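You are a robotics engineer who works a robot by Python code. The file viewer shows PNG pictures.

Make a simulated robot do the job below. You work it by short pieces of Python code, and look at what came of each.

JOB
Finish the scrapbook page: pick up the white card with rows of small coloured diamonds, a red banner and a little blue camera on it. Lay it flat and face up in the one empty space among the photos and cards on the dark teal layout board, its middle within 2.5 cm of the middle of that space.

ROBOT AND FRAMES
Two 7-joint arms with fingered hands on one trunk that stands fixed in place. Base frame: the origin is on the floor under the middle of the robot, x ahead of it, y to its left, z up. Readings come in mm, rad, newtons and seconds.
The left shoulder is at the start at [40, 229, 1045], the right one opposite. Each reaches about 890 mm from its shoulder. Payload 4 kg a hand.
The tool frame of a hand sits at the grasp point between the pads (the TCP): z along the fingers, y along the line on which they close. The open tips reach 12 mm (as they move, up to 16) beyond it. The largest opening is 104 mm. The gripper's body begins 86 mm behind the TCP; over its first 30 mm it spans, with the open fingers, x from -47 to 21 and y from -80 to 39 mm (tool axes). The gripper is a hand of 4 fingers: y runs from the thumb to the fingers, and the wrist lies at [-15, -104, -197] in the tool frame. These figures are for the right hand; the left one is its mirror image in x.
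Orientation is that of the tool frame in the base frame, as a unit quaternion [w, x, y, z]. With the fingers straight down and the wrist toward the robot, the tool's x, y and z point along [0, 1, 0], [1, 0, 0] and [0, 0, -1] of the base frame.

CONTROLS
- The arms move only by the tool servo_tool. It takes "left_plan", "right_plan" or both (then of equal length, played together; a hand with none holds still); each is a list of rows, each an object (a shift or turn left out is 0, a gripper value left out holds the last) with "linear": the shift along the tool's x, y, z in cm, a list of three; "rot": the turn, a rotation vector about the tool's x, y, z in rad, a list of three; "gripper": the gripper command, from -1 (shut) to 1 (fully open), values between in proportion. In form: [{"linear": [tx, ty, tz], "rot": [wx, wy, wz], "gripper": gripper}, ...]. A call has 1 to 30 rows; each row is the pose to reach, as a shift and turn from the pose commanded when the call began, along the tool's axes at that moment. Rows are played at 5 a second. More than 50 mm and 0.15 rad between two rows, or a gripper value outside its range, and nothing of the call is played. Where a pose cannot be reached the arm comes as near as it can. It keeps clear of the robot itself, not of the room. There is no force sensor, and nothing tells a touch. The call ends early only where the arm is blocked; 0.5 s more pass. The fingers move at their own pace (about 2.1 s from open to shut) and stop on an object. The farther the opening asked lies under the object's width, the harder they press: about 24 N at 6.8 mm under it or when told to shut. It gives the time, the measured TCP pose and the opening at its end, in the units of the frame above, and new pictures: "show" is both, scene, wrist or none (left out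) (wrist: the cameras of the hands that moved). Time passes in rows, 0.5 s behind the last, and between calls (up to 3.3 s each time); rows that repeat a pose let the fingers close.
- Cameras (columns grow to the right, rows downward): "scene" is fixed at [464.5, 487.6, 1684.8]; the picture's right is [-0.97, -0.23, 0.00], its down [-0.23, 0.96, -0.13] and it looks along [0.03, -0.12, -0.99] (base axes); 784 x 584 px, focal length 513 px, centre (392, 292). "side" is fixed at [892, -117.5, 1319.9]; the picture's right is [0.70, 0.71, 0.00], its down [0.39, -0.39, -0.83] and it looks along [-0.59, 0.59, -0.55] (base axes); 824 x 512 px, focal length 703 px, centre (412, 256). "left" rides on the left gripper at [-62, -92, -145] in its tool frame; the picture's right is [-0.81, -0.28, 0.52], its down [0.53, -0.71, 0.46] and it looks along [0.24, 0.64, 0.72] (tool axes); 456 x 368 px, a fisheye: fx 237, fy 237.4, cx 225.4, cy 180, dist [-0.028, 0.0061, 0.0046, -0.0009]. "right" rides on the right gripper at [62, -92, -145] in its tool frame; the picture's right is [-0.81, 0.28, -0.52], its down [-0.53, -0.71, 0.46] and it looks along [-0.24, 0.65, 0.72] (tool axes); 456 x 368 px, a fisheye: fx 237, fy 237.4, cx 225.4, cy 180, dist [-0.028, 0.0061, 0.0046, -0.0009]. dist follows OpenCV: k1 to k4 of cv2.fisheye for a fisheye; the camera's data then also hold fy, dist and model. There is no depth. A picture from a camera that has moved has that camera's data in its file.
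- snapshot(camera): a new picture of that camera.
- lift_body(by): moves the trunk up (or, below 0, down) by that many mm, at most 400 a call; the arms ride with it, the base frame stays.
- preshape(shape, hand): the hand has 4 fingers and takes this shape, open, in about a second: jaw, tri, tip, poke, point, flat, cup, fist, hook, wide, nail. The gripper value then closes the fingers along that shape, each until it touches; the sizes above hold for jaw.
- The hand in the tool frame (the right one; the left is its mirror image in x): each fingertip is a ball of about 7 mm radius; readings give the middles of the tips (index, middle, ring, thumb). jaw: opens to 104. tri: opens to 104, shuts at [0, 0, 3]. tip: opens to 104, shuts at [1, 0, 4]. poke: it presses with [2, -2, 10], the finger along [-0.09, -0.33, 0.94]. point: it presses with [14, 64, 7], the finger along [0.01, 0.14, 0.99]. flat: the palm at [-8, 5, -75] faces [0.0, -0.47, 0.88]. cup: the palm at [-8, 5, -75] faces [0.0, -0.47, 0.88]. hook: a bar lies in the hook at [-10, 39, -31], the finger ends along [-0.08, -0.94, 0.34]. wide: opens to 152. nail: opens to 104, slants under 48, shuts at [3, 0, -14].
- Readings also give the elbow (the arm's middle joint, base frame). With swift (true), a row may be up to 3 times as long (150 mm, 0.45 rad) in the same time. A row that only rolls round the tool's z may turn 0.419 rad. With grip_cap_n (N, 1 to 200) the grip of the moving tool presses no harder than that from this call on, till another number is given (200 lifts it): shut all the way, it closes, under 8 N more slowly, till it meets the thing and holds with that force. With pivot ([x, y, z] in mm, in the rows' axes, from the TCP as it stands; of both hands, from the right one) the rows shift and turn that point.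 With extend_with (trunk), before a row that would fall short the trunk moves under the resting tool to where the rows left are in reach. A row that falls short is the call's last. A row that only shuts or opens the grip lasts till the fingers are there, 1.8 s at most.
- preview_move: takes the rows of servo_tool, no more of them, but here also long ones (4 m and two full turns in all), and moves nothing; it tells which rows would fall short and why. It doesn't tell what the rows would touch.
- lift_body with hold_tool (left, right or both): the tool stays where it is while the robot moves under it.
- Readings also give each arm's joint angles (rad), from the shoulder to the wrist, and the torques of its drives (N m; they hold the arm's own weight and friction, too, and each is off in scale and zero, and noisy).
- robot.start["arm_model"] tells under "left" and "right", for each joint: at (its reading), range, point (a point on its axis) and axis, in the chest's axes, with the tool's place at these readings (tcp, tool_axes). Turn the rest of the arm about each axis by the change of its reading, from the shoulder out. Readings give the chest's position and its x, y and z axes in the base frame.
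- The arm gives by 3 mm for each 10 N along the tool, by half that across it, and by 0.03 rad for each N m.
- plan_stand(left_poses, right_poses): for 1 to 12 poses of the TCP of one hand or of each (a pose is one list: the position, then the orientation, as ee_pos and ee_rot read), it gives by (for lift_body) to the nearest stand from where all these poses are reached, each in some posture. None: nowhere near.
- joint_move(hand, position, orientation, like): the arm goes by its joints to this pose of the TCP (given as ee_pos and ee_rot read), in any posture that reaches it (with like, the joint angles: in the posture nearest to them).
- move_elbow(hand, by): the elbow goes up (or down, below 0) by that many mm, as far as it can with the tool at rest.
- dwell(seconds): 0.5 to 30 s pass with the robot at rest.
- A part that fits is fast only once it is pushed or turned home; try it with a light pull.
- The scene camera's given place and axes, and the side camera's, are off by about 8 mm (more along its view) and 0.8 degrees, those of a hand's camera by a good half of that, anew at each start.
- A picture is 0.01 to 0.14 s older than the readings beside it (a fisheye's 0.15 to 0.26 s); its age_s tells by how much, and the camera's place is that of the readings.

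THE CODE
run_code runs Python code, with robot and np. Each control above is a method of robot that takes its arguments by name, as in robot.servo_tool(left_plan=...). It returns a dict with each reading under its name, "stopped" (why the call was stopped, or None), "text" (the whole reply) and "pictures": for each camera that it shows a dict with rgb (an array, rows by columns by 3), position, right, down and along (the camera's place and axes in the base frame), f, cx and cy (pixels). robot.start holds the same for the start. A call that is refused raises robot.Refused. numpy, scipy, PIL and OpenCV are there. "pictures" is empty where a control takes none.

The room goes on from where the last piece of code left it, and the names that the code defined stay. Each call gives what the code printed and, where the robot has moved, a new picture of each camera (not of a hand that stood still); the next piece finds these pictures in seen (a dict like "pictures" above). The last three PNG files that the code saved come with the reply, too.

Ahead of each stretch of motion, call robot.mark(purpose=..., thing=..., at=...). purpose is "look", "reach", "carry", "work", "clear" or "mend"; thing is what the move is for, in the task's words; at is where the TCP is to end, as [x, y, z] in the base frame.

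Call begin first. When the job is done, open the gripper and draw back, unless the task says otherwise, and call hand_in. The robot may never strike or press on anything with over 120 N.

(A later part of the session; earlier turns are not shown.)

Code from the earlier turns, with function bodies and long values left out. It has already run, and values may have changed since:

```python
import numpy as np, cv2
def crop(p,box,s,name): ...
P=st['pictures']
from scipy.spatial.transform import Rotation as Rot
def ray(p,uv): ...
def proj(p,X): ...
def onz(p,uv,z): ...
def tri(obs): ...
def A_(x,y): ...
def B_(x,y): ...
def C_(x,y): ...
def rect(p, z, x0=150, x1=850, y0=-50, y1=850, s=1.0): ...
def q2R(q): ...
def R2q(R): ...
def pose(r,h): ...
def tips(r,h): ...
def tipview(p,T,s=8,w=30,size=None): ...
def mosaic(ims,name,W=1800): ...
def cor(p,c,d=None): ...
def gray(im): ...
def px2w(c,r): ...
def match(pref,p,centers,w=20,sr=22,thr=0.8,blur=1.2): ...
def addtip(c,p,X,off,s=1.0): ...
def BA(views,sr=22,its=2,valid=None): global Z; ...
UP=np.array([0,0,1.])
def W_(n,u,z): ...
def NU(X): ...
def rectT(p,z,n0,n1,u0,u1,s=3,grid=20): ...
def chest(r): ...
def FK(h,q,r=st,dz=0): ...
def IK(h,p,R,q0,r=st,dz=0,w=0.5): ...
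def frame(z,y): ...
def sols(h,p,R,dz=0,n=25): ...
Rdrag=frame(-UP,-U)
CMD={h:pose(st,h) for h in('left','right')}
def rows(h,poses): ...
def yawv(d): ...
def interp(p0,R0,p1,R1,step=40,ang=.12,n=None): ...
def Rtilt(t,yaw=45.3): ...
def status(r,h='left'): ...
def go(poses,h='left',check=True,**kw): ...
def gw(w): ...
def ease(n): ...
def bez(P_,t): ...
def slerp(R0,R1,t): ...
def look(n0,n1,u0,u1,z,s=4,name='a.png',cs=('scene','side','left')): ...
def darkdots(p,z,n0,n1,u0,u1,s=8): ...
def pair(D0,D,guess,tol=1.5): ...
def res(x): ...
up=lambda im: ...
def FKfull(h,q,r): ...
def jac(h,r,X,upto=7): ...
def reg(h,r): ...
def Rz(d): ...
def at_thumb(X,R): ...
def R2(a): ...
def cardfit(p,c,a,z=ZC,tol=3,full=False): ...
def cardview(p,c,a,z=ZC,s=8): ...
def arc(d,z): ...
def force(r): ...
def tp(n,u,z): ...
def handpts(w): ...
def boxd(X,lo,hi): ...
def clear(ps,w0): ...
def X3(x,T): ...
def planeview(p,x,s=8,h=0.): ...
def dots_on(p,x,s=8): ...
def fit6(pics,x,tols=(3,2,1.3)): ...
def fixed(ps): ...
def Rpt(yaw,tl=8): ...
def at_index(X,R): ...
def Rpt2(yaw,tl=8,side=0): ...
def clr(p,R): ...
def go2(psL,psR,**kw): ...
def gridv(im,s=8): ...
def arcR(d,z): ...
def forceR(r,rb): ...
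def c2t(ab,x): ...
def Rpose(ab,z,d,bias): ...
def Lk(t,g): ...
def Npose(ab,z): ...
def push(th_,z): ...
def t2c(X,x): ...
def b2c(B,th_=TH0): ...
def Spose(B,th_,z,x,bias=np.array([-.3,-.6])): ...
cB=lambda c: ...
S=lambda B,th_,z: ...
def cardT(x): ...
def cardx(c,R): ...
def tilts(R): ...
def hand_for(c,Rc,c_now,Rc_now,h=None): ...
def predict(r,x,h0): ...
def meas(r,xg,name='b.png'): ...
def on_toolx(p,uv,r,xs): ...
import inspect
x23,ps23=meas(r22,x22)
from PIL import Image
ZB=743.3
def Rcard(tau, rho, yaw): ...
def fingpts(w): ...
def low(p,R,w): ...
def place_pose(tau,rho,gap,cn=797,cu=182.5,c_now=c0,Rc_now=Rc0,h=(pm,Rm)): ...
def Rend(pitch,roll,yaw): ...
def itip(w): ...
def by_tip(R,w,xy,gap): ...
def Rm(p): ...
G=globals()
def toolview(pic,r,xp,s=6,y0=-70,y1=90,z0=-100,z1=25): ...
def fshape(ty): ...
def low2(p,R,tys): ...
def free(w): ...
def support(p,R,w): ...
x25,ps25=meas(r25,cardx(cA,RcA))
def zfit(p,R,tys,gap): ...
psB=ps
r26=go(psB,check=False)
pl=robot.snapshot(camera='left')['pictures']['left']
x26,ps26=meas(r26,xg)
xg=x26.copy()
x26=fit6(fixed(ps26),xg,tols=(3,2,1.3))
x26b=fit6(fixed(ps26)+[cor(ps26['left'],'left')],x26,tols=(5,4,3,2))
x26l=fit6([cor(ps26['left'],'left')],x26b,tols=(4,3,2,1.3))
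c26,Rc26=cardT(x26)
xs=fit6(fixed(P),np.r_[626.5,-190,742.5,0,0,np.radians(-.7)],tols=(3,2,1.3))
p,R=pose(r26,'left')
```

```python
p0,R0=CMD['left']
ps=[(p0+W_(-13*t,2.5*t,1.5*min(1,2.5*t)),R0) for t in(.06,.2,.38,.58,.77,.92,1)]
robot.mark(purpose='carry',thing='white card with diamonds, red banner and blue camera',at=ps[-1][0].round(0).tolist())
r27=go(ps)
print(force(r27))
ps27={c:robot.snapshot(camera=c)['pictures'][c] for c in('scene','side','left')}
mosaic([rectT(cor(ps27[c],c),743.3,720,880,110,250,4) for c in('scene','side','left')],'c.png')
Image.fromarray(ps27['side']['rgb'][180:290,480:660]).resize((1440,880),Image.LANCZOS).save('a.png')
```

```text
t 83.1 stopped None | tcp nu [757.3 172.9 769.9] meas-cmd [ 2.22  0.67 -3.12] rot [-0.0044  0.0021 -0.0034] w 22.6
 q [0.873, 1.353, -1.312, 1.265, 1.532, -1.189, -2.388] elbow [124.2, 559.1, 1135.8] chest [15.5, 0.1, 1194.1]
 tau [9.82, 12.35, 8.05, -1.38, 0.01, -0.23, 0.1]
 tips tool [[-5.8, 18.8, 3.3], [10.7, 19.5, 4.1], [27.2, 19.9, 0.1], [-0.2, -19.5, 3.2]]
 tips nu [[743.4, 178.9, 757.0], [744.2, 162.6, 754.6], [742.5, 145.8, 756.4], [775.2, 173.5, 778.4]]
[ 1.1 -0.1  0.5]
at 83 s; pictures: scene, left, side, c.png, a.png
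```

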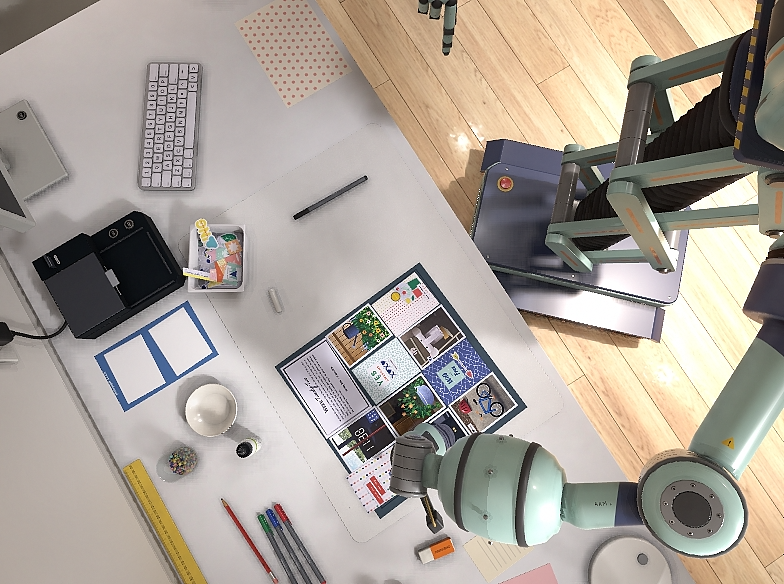

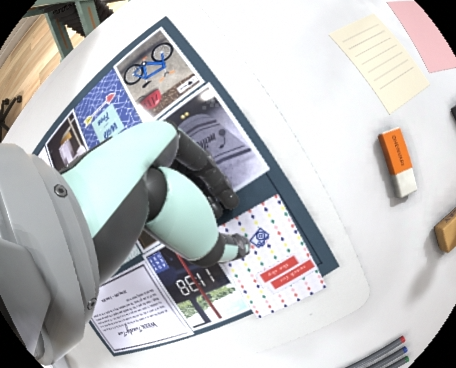

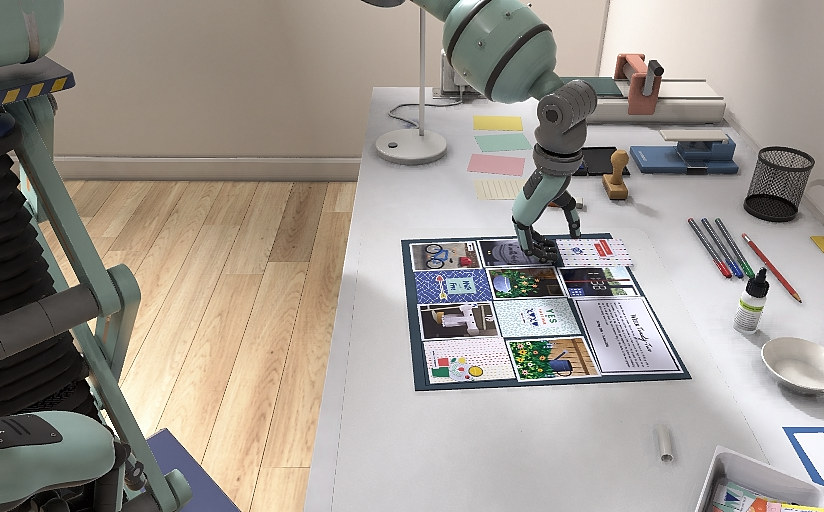

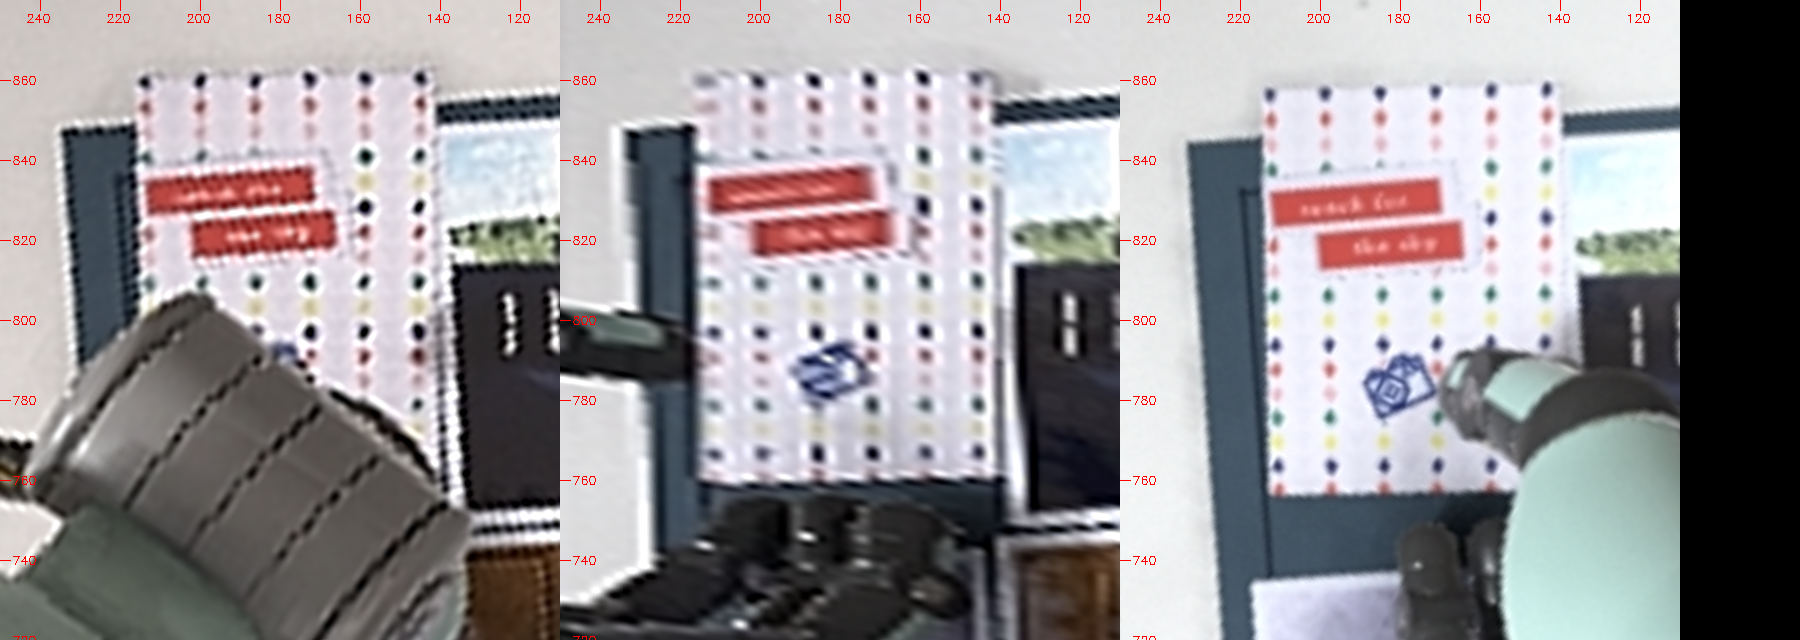

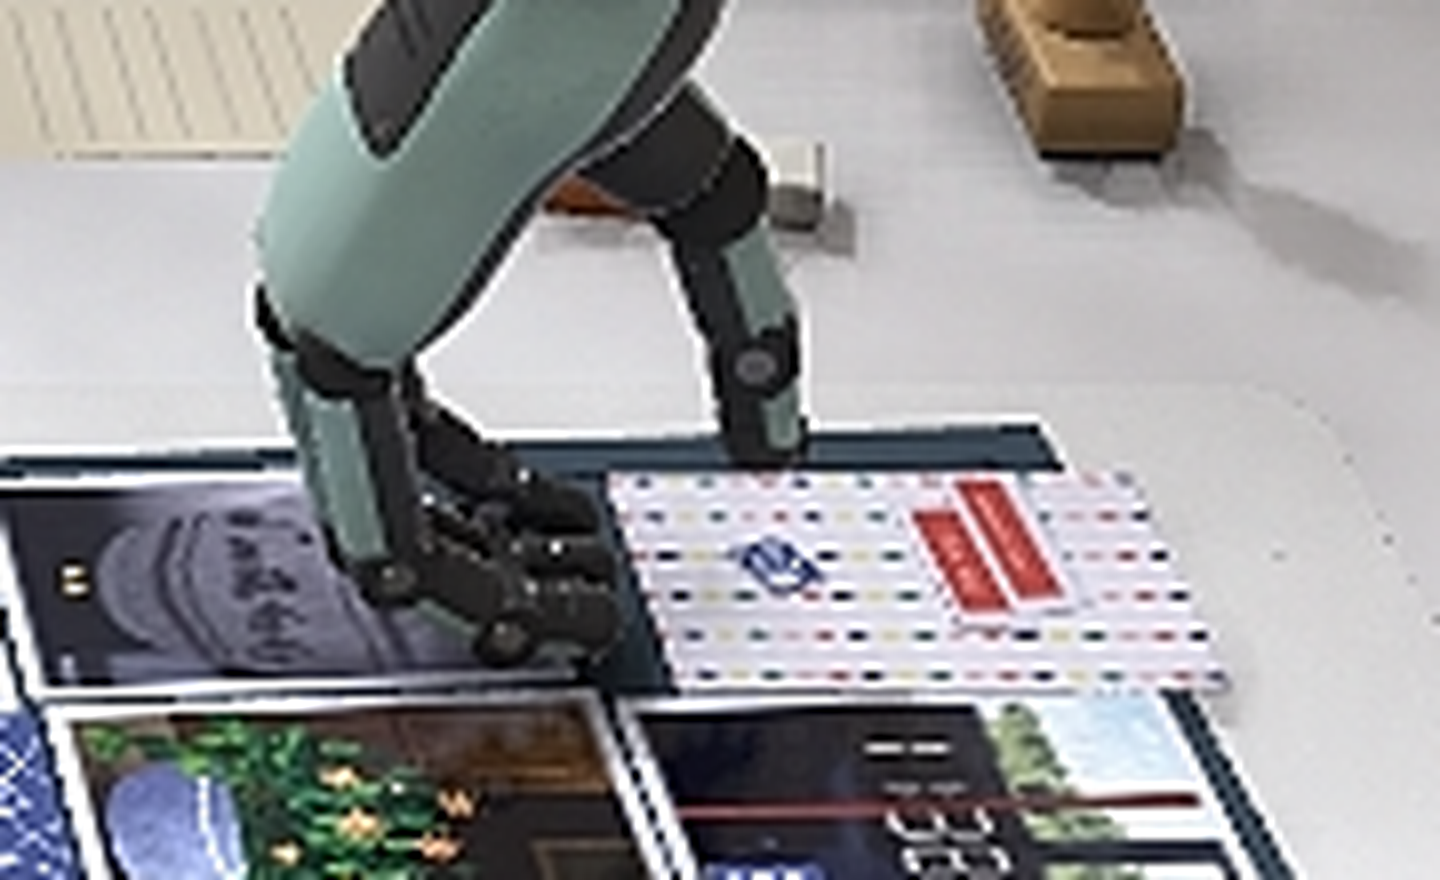

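```python
x27=fit6(fixed(ps27),np.r_[811,178.5,743.6,0,0,np.radians(.6)],tols=(3,2,1.3)); print(tilts(cardT(x27)[1]))
x27l=fit6([cor(ps27['left'],'left')],np.r_[808,177,743.6,0,0,np.radians(.6)],tols=(4,3,2,1.3)); print(tilts(cardT(x27l)[1]))
mosaic([rectT(cor(ps23['scene'],'scene'),742,640,940,100,400,2.5),rectT(cor(ps27['left'],'left'),742,640,940,100,400,2.5)],'a.png')
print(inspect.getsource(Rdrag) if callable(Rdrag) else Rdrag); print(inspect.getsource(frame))
TH=np.array([-0.1,-58.8,1.8])
def Rthumb(yaw,tilt=0.08):
    # yaw: heading of the thumb side (-y)
    d=yawv(yaw); return frame(-UP*np.cos(tilt)-d*np.sin(tilt),-d*np.cos(tilt)+UP*np.sin(tilt))
p0,R0=CMD['left']
for dy in(-60,-75,-90,-105,60,90):
    R1=Rthumb(45.3+dy); p1=W_(766,167,749)-R1@TH; q=np.array(r27['left_joint angles']); out=[]
    for t in np.linspace(0,1,9)[1:]:
        R=slerp(R0,R1,t); p=p0+(p1-p0)*t+UP*25*np.sin(np.pi*t); q,e=IK('left',p-R@[0,12,0],R,q,r=r27,w=3); out.append((q.round(2),round(e,1)))
    print(dy,R1[2].round(2),NU(p1).round(0),'ang',np.degrees(np.linalg.norm(Rot.from_matrix(R1@R0.T).as_rotvec())).round(0),out[3],out[-1],max(o[1] for o in out))
```

```text
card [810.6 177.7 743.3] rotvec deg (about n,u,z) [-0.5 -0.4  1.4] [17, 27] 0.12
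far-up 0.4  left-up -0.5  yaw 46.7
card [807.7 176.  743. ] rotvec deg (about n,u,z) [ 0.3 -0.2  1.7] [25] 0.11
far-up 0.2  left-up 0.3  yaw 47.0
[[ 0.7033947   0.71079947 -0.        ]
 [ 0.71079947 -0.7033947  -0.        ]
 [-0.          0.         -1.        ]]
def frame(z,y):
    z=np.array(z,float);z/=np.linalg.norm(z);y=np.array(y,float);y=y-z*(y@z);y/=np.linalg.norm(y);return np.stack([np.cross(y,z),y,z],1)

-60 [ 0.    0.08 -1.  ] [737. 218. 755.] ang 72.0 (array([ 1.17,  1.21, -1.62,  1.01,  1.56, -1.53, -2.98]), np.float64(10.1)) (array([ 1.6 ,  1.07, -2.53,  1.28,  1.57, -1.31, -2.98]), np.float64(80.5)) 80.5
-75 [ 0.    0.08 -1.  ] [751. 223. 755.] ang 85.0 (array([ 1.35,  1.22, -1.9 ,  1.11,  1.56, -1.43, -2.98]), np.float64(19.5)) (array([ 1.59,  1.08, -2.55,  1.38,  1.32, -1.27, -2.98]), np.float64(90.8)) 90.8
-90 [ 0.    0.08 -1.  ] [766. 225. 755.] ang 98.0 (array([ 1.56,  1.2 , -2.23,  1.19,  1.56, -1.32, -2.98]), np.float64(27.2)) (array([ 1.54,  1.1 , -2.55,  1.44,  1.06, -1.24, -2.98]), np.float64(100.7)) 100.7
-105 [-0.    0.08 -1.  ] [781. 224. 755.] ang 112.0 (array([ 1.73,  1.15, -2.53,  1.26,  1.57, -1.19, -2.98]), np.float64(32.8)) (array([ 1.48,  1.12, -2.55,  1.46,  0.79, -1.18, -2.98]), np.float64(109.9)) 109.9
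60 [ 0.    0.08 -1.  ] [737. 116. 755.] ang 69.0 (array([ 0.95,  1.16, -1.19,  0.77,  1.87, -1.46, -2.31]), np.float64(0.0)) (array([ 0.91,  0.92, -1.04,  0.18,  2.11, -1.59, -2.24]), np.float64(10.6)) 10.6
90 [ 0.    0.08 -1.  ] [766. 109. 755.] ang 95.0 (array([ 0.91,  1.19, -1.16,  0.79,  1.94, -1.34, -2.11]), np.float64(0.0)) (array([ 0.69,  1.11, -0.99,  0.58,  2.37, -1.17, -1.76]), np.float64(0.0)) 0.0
at 83 s; pictures: a.png
```

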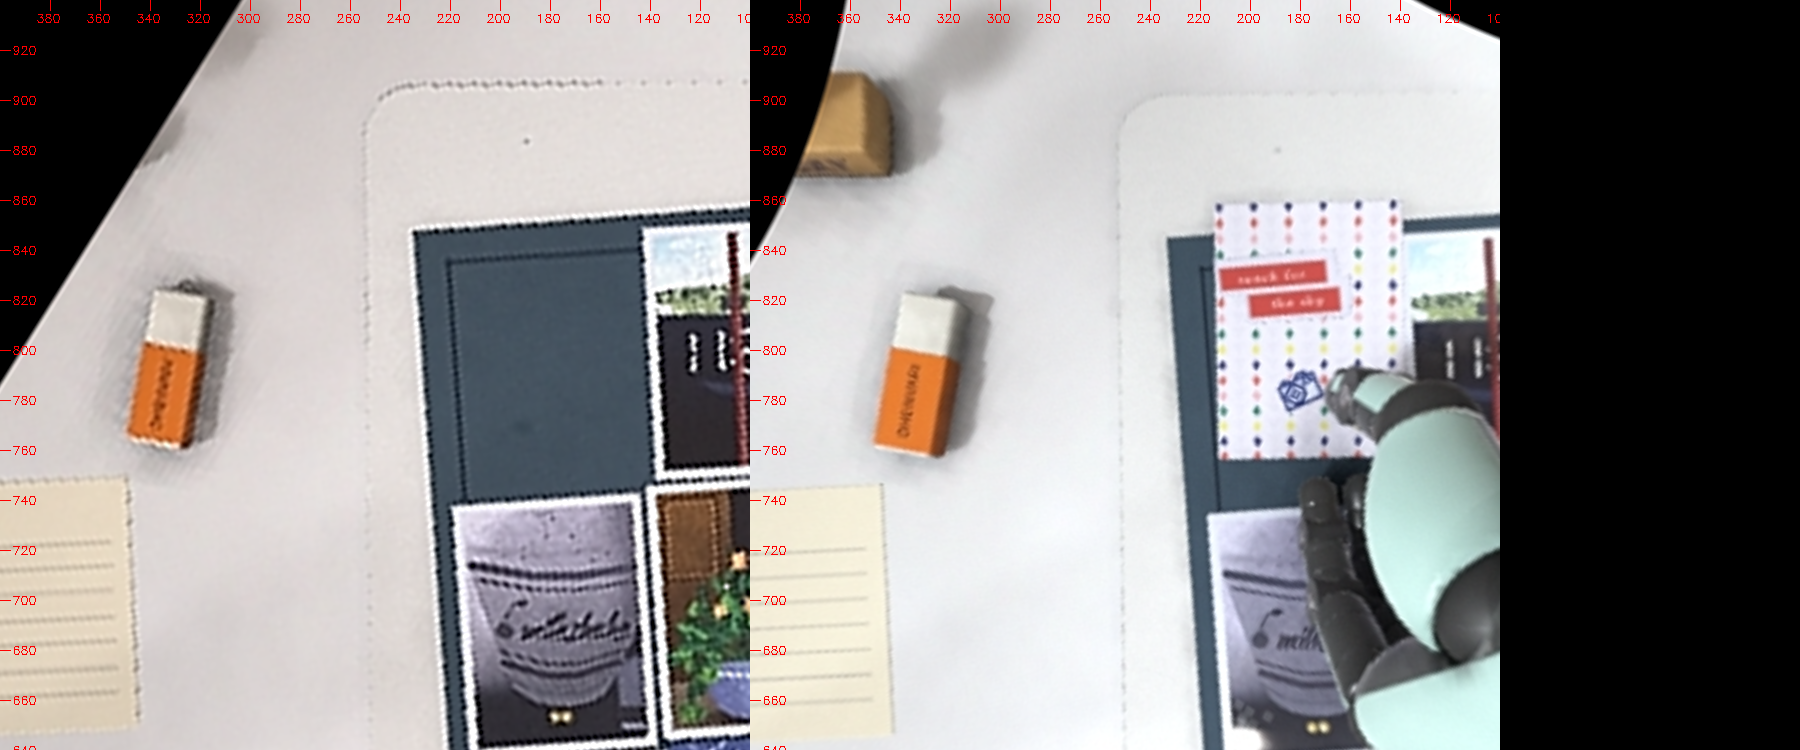

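```python
def Rth(dy=92,lean=12,tilt=.09):
    return Rot.from_rotvec(-np.radians(lean)*yawv(45.3+dy)).as_matrix()@Rthumb(45.3+dy,tilt)
R1=Rth(); print(R1[2].round(3),NU(R1[:,2]).round(2))
th1=W_(766,171,743.6+15); p1=th1-R1@TH-W_(1.5,0,-2.5)
p0,R0=CMD['left']
ps=[];info=[]
n=15
for i,t in enumerate(ease(n)):
    s=t
    R=slerp(R0,R1,s); w=min(104,25+7.5*(i+1))
    p=p0+(p1-p0)*s
    p=p+UP*(22*np.sin(np.pi*min(1,(i+1)/n))**.8 if i<n-1 else 0)
    ps.append((p,R,gw(w))); po=p+W_(1.5,0,-3)
    info.append((NU(po).round(0).tolist(),low2(po,R,free(w)),round((po+R@[0,-7.5-w/2,2])[2]-ZB-8.5,1)))
for i in info: print(i)
print(np.round([np.linalg.norm(Rot.from_matrix(ps[i+1][1]@ps[i][1].T).as_rotvec()) for i in range(n-1)],3))
q=np.array(r27['left_joint angles'])
for p,R,g in ps[::2]:
    q,e=IK('left',p-R@[0,12,0],R,q,r=r27,w=3); print(q.round(2),round(e,1))
psM=ps
```

```text
[ 0.208  0.088 -0.974] [ 0.21 -0.08 -0.97]
([757.0, 170.0, 776.0], (np.float64(7.8), 'mtip'), np.float64(36.0))
([757.0, 167.0, 780.0], (np.float64(10.7), 'mtip'), np.float64(41.8))
([758.0, 163.0, 784.0], (np.float64(12.7), 'itip'), np.float64(46.4))
([759.0, 159.0, 786.0], (np.float64(14.2), 'itip'), np.float64(49.8))
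([760.0, 155.0, 788.0], (np.float64(15.5), 'itip'), np.float64(51.9))
([760.0, 150.0, 789.0], (np.float64(16.7), 'itip'), np.float64(52.6))
([761.0, 145.0, 790.0], (np.float64(17.9), 'itip'), np.float64(51.8))
([762.0, 140.0, 789.0], (np.float64(19.0), 'itip'), np.float64(49.5))
([763.0, 135.0, 788.0], (np.float64(20.1), 'itip'), np.float64(45.9))
([764.0, 130.0, 786.0], (np.float64(20.9), 'itip'), np.float64(41.1))
([764.0, 126.0, 783.0], (np.float64(21.6), 'itip'), np.float64(35.1))
([765.0, 122.0, 780.0], (np.float64(21.6), 'itip'), np.float64(28.4))
([766.0, 118.0, 776.0], (np.float64(20.6), 'itip'), np.float64(21.5))
([766.0, 115.0, 772.0], (np.float64(18.4), 'itip'), np.float64(14.4))
([767.0, 113.0, 765.0], (np.float64(13.8), 'itip'), np.float64(6.1))
[0.084 0.1   0.113 0.124 0.131 0.135 0.137 0.135 0.131 0.124 0.113 0.1
 0.084 0.065]
[ 0.91  1.31 -1.29  1.18  1.56 -1.24 -2.39] 0.0
[ 0.91  1.31 -1.26  1.12  1.66 -1.25 -2.32] 0.0
[ 0.89  1.3  -1.22  1.05  1.8  -1.23 -2.23] 0.0
[ 0.85  1.31 -1.19  1.    1.96 -1.18 -2.13] 0.0
[ 0.79  1.32 -1.16  0.98  2.14 -1.09 -2.02] 0.0
[ 0.71  1.34 -1.13  0.98  2.32 -0.97 -1.93] 0.0
[ 0.62  1.35 -1.11  1.01  2.49 -0.85 -1.88] 0.0
[ 0.55  1.35 -1.09  1.02  2.62 -0.76 -1.86] 0.0
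at 83 s; pictures: none, as the robot has not moved
```

```python
robot.mark(purpose='mend',thing='white card, slid too far in the empty space',at=psM[-1][0].round(0).tolist())
r28=go(psM)
print(force(r28))
ps28={c:robot.snapshot(camera=c)['pictures'][c] for c in('scene','side','left')}
mosaic([rectT(cor(ps28[c],c),743.3,720,880,110,250,4) for c in('scene','side','left')],'c.png')
x28l=fit6([cor(ps28['left'],'left')],x27l,tols=(5,4,3,2,1.3)); print(t2c(tips(r28,'left'),x28l).round(1))
Image.fromarray(ps28['side']['rgb'][180:290,480:660]).resize((1440,880),Image.LANCZOS).save('a.png')
Image.fromarray(ps28['left']['rgb']).resize((1368,1104),Image.LANCZOS).save('b.png')
```

```text
t 86.7 stopped None | tcp nu [767.3 111.7 767. ] meas-cmd [ 2.15 -0.85 -1.04] rot [-0.0058  0.0053 -0.0053] w 96.1
 q [0.552, 1.374, -1.096, 1.073, 2.635, -0.735, -1.854] elbow [101.7, 564.3, 1119.2] chest [16.4, -0.9, 1191.7]
 tau [8.67, 17.14, 7.76, -2.27, 0.42, -0.09, 0.2]
 tips tool [[-6.6, 59.1, 2.8], [11.6, 59.2, 4.2], [28.0, 59.5, 0.2], [0.1, -59.3, 2.1]]
 tips nu [[762.1, 52.4, 768.2], [780.2, 52.8, 770.4], [795.5, 53.3, 777.7], [767.2, 170.6, 759.7]]
[0.3 0.4 0.7]
card [811.8 177.3 744.5] rotvec deg (about n,u,z) [-0.5 -0.2  1.4] [22] 0.1
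[[ -52.7 -123.8   22.8]
 [ -34.6 -123.9   25. ]
 [ -19.3 -123.9   32.2]
 [ -44.7   -5.7   15.4]]
at 89 s; pictures: scene, left, side, c.png, a.png, b.png
```

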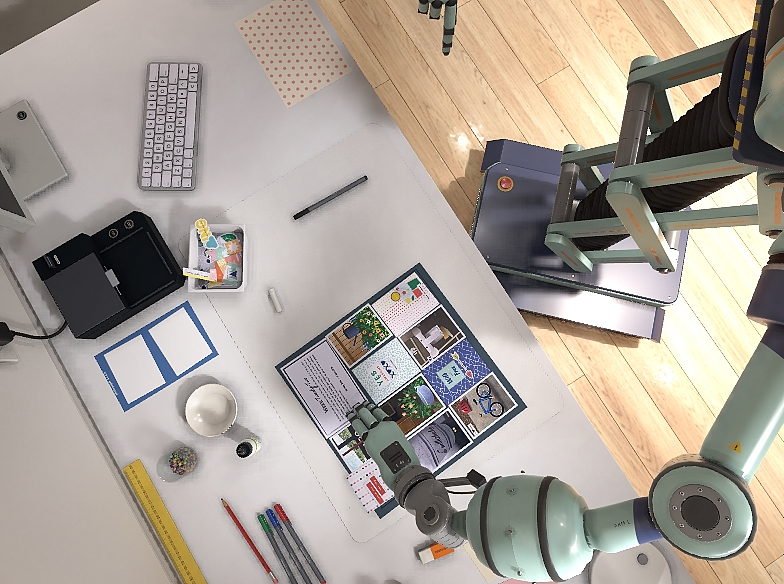

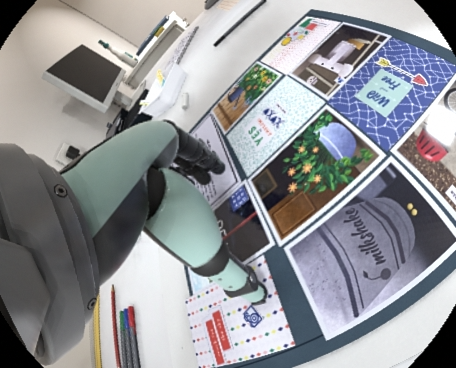

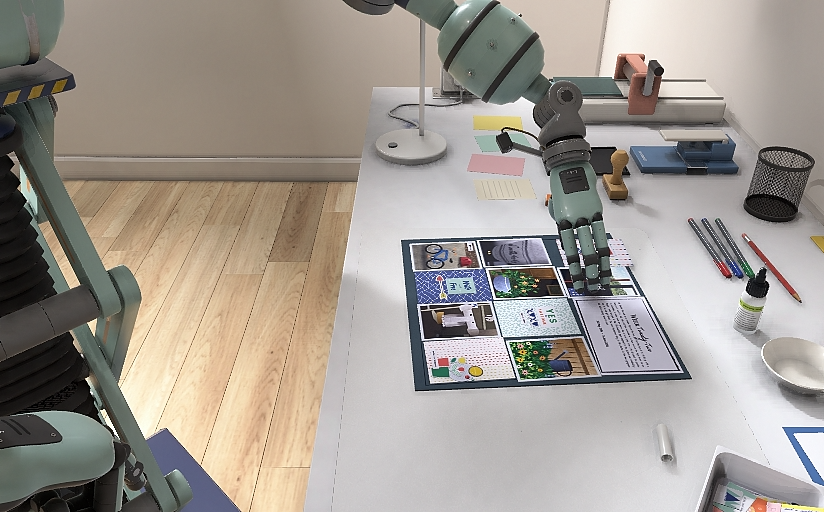

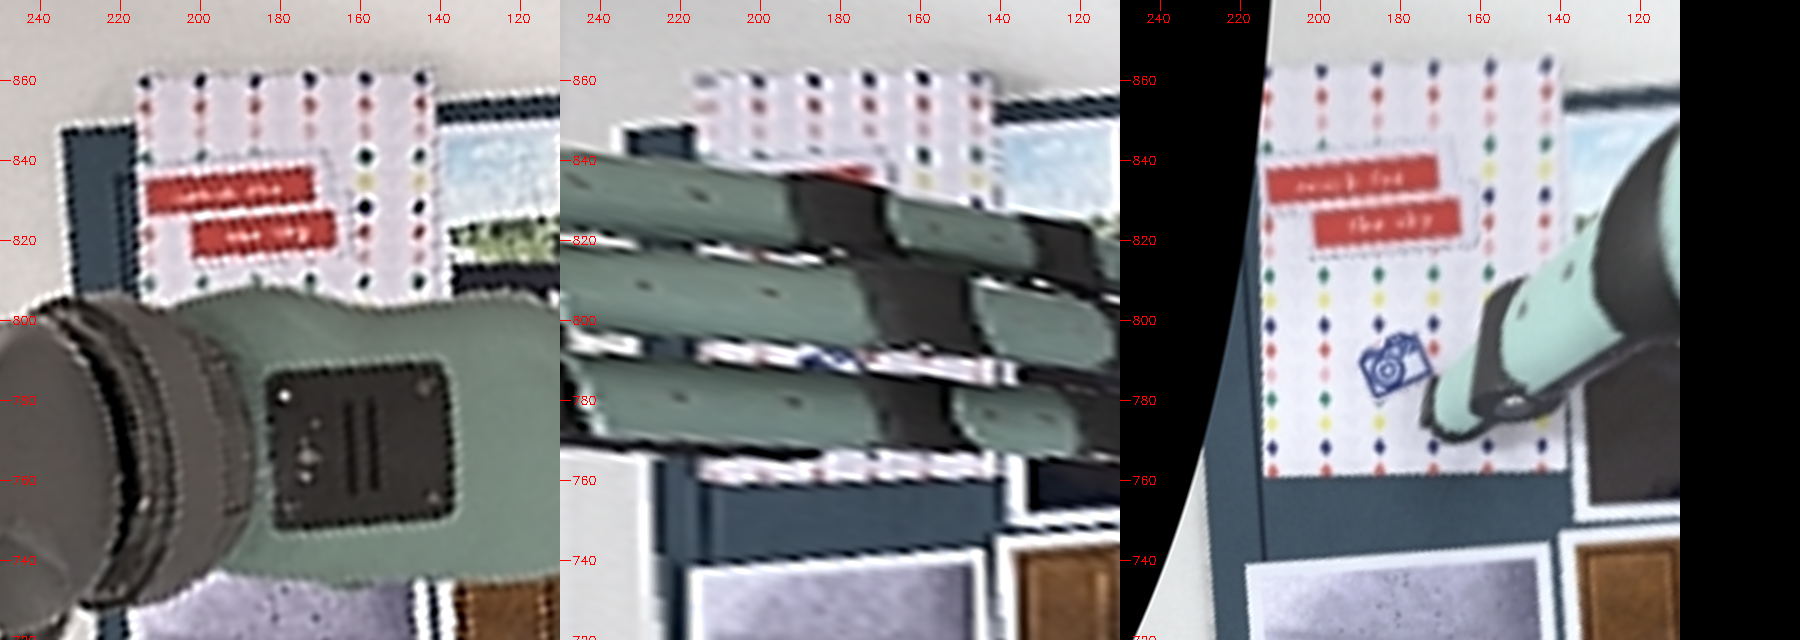

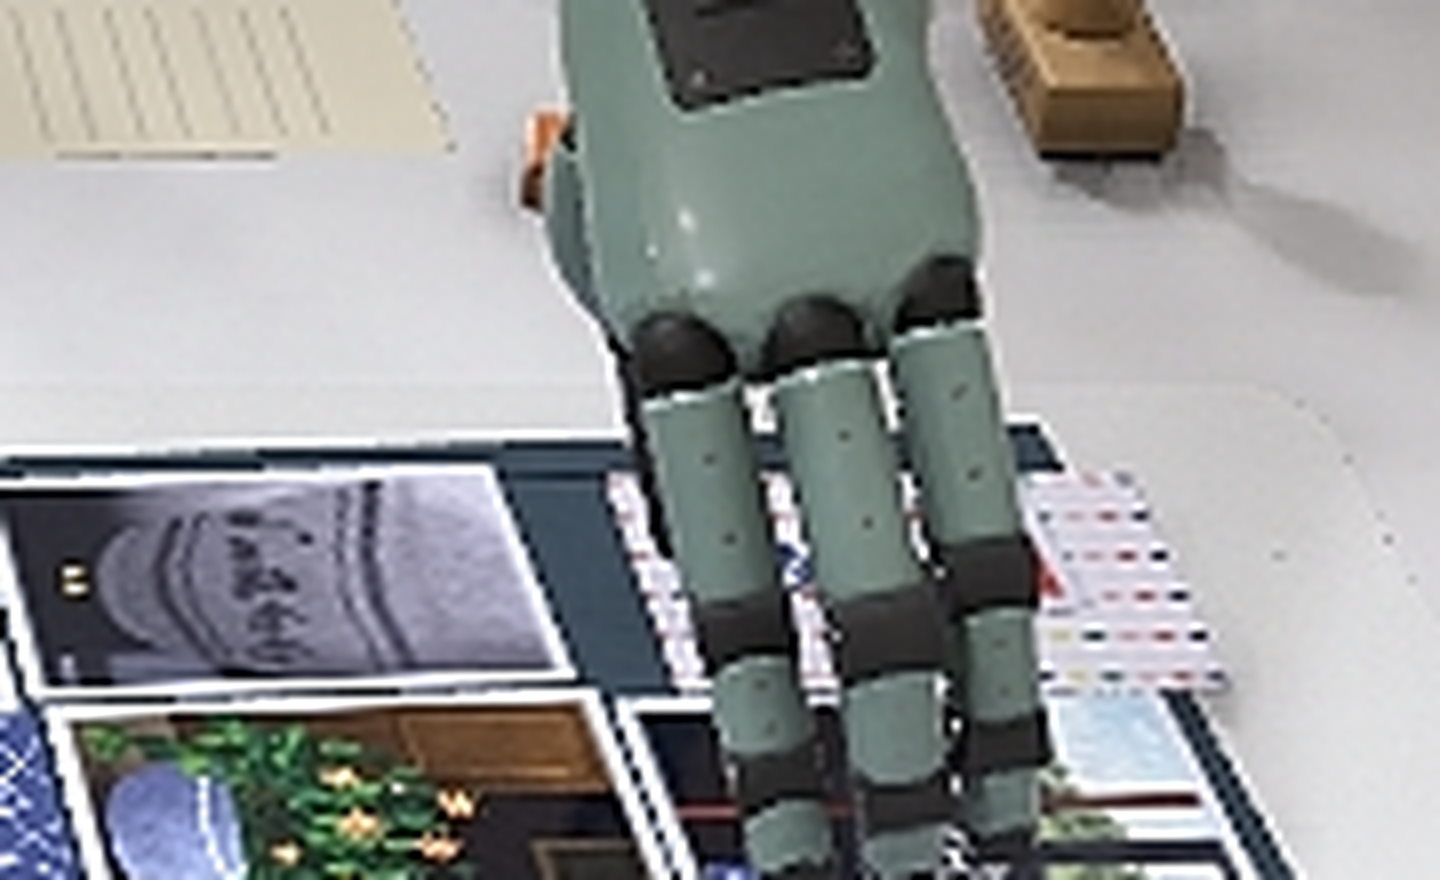

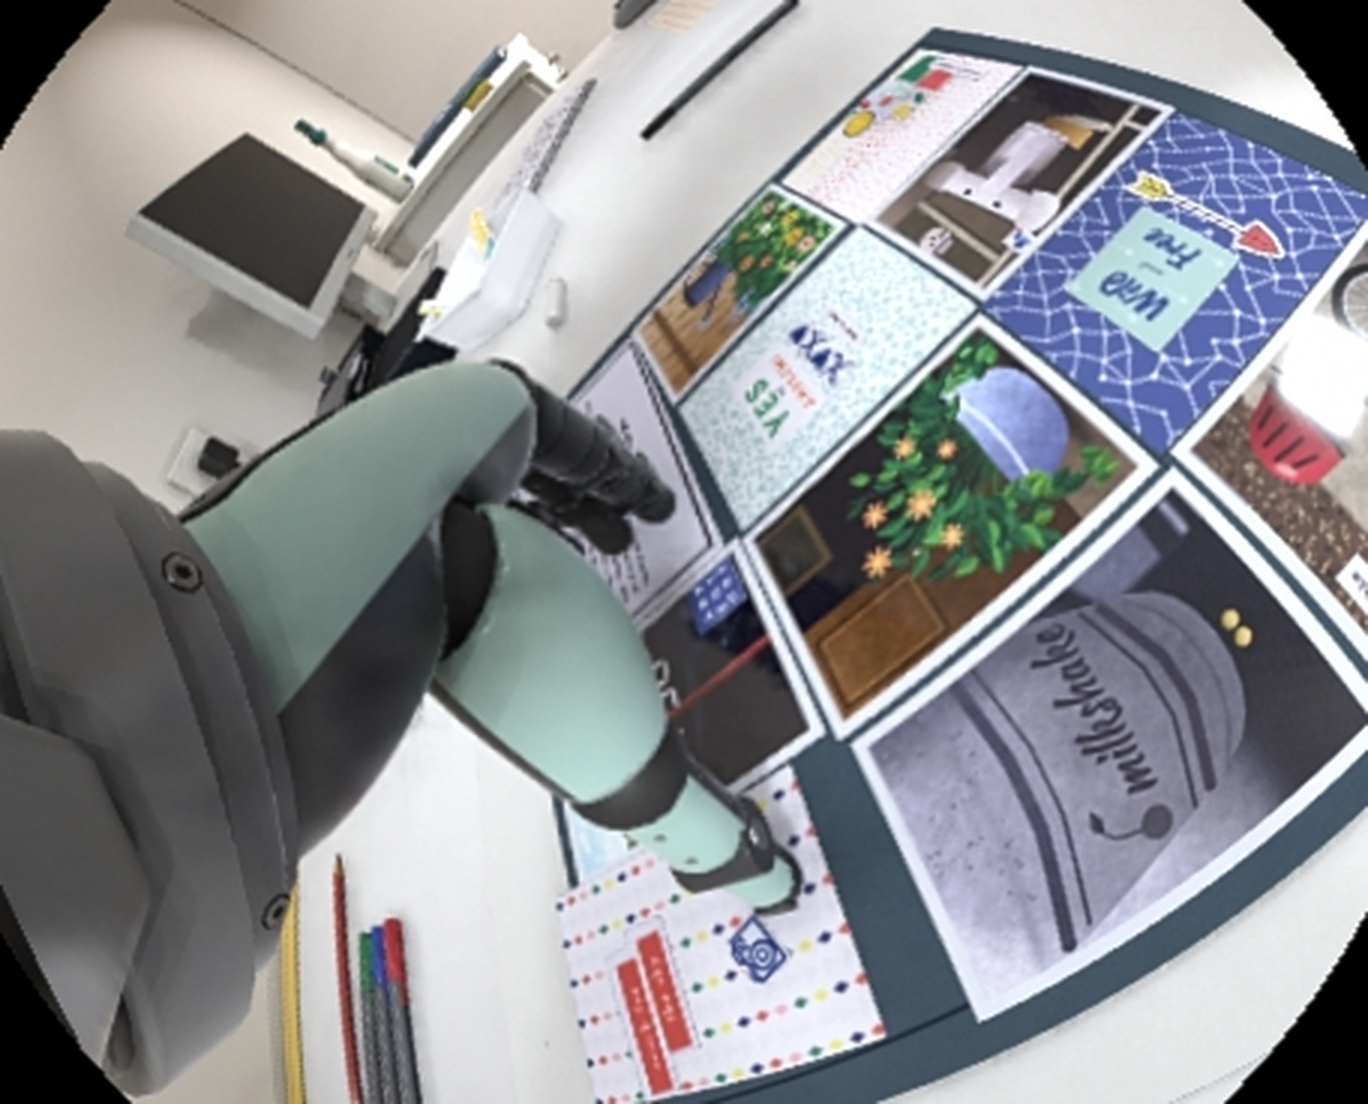

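```python
p0,R0=CMD['left']
ps=[(p0+W_(2*min(1,1.5*t),-1.5*min(1,1.5*t),-10.6*t),R0) for t in(.35,.65,.87,1)]
robot.mark(purpose='mend',thing='white card, slid too far in the empty space',at=ps[-1][0].round(0).tolist())
r29=go(ps)
print(force(r29))
pl=robot.snapshot(camera='left')['pictures']['left']
x29l=fit6([cor(pl,'left')],x28l,tols=(4,3,2,1.3)); print(t2c(tips(r29,'left'),x29l).round(1))
Image.fromarray(pl['rgb'][230:368,170:330]).resize((1120,966),Image.LANCZOS).save('b.png')
```

```text
t 91.2 stopped None | tcp nu [767.9 109.6 756.2] meas-cmd [ 0.7  -1.47 -1.24] rot [-0.0019  0.0071 -0.0075] w 96.1
 q [0.55, 1.34, -1.089, 1.033, 2.623, -0.742, -1.864] elbow [107.5, 559.4, 1107.9] chest [16.1, -1.3, 1191.8]
 tau [8.0, 16.07, 6.74, -2.06, 0.18, -0.13, 0.2]
 tips tool [[-6.6, 59.1, 2.8], [11.6, 59.2, 4.2], [28.0, 59.5, 0.2], [1.1, -60.1, 1.3]]
 tips nu [[762.5, 50.3, 757.1], [780.6, 50.6, 759.4], [795.9, 51.0, 766.7], [768.7, 169.4, 750.1]]
[0.3 0.6 3.3]
card [812.2 177.7 744.2] rotvec deg (about n,u,z) [-0.3 -0.7  1.4] [20] 0.09
[[ -52.7 -126.1   12.9]
 [ -34.5 -126.3   15. ]
 [ -19.2 -126.3   22.1]
 [ -43.6   -7.2    6.4]]
at 92 s; pictures: scene, left, side, b.png
```

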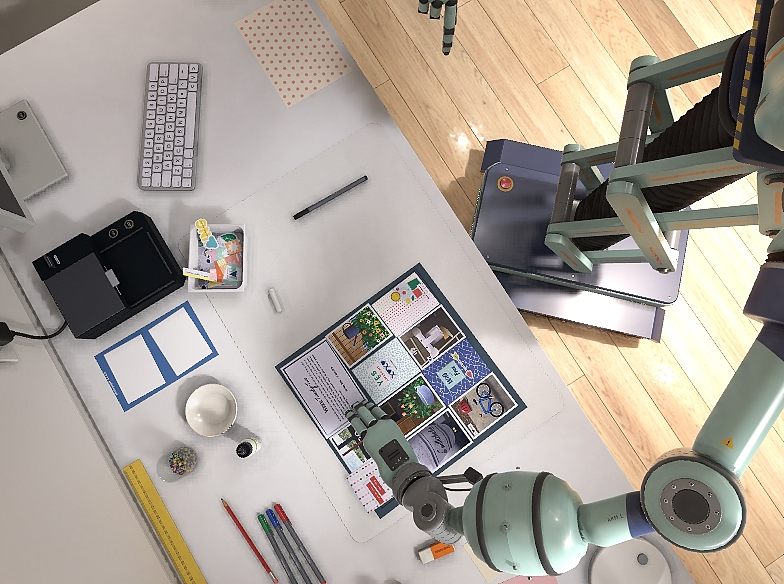

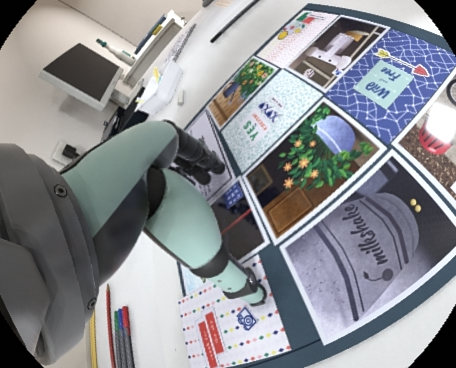

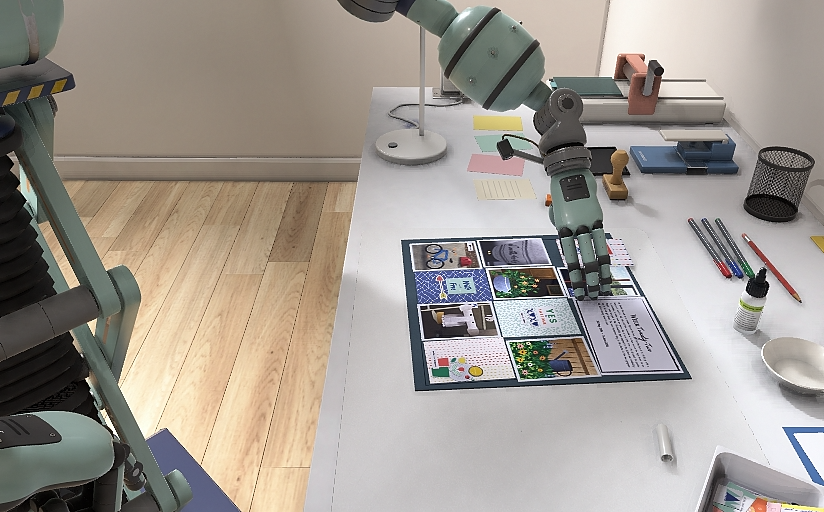

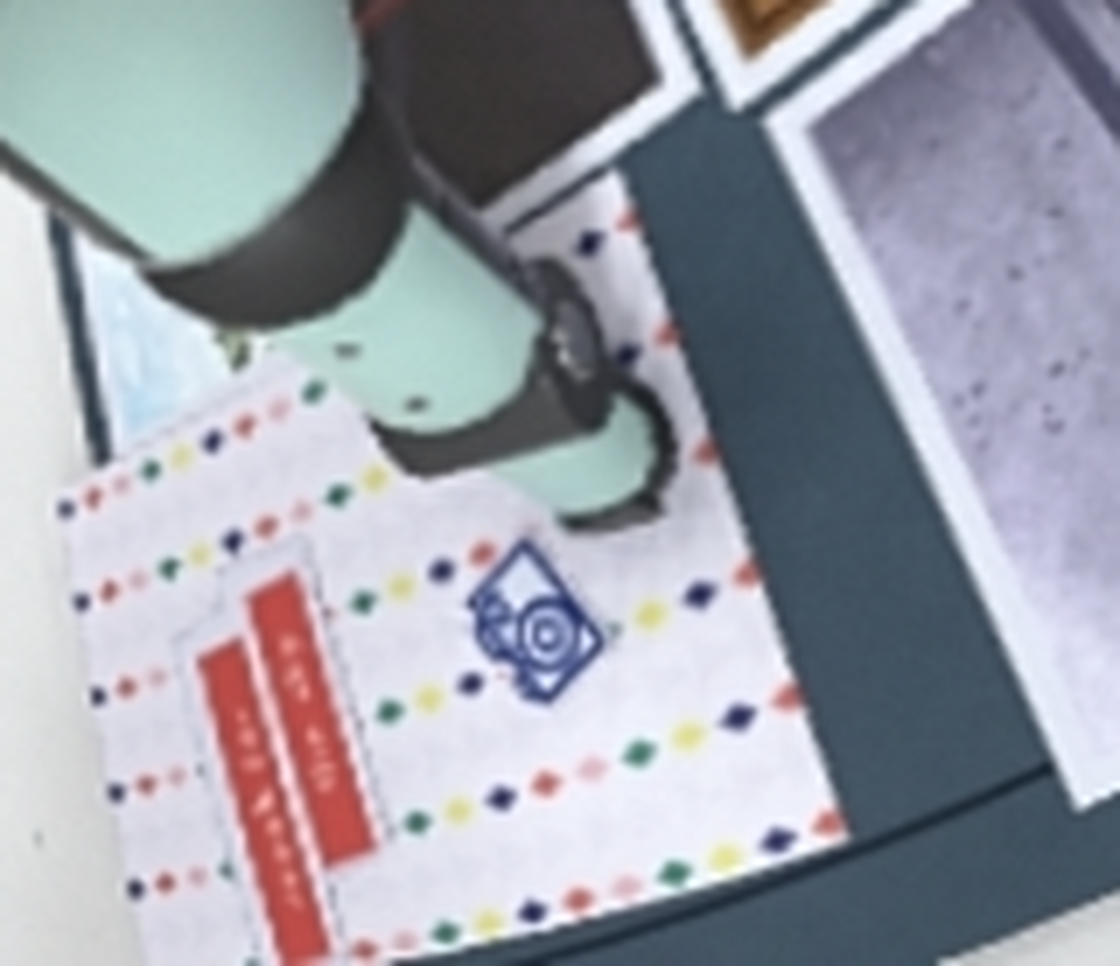

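```python
p0,R0=CMD['left']
ps=[(p0+W_(-16.5*t,4*t,0.3*t),R0) for t in(.06,.2,.38,.58,.77,.92,1)]
robot.mark(purpose='mend',thing='white card, slid too far in the empty space',at=ps[-1][0].round(0).tolist())
r30=go(ps)
print(force(r30))
ps30={c:robot.snapshot(camera=c)['pictures'][c] for c in('scene','side','left')}
mosaic([rectT(cor(ps30[c],c),743.3,720,880,110,250,4) for c in('scene','side','left')],'c.png')
Image.fromarray(ps30['left']['rgb'][230:368,170:330]).resize((1120,966),Image.LANCZOS).save('b.png')
```

```text
t 95.0 stopped None | tcp nu [752.1 115.4 758.5] meas-cmd [1.46 0.34 0.76] rot [-0.0001  0.0079 -0.0073] w 91.1
 q [0.485, 1.398, -1.08, 1.134, 2.676, -0.682, -1.887] elbow [92.2, 563.3, 1124.4] chest [16.3, -1.1, 1191.7]
 tau [6.35, 16.48, 7.45, -2.35, 0.48, -0.45, 0.24]
 tips tool [[-6.6, 59.1, 2.8], [11.6, 59.2, 4.2], [28.0, 59.5, 0.2], [-1.0, -55.6, 1.4]]
 tips nu [[746.8, 56.1, 759.3], [764.9, 56.4, 761.6], [780.1, 56.8, 768.9], [750.9, 170.7, 752.4]]
[1.6 0.6 2.4]
at 97 s; pictures: scene, left, side, c.png, b.png
```

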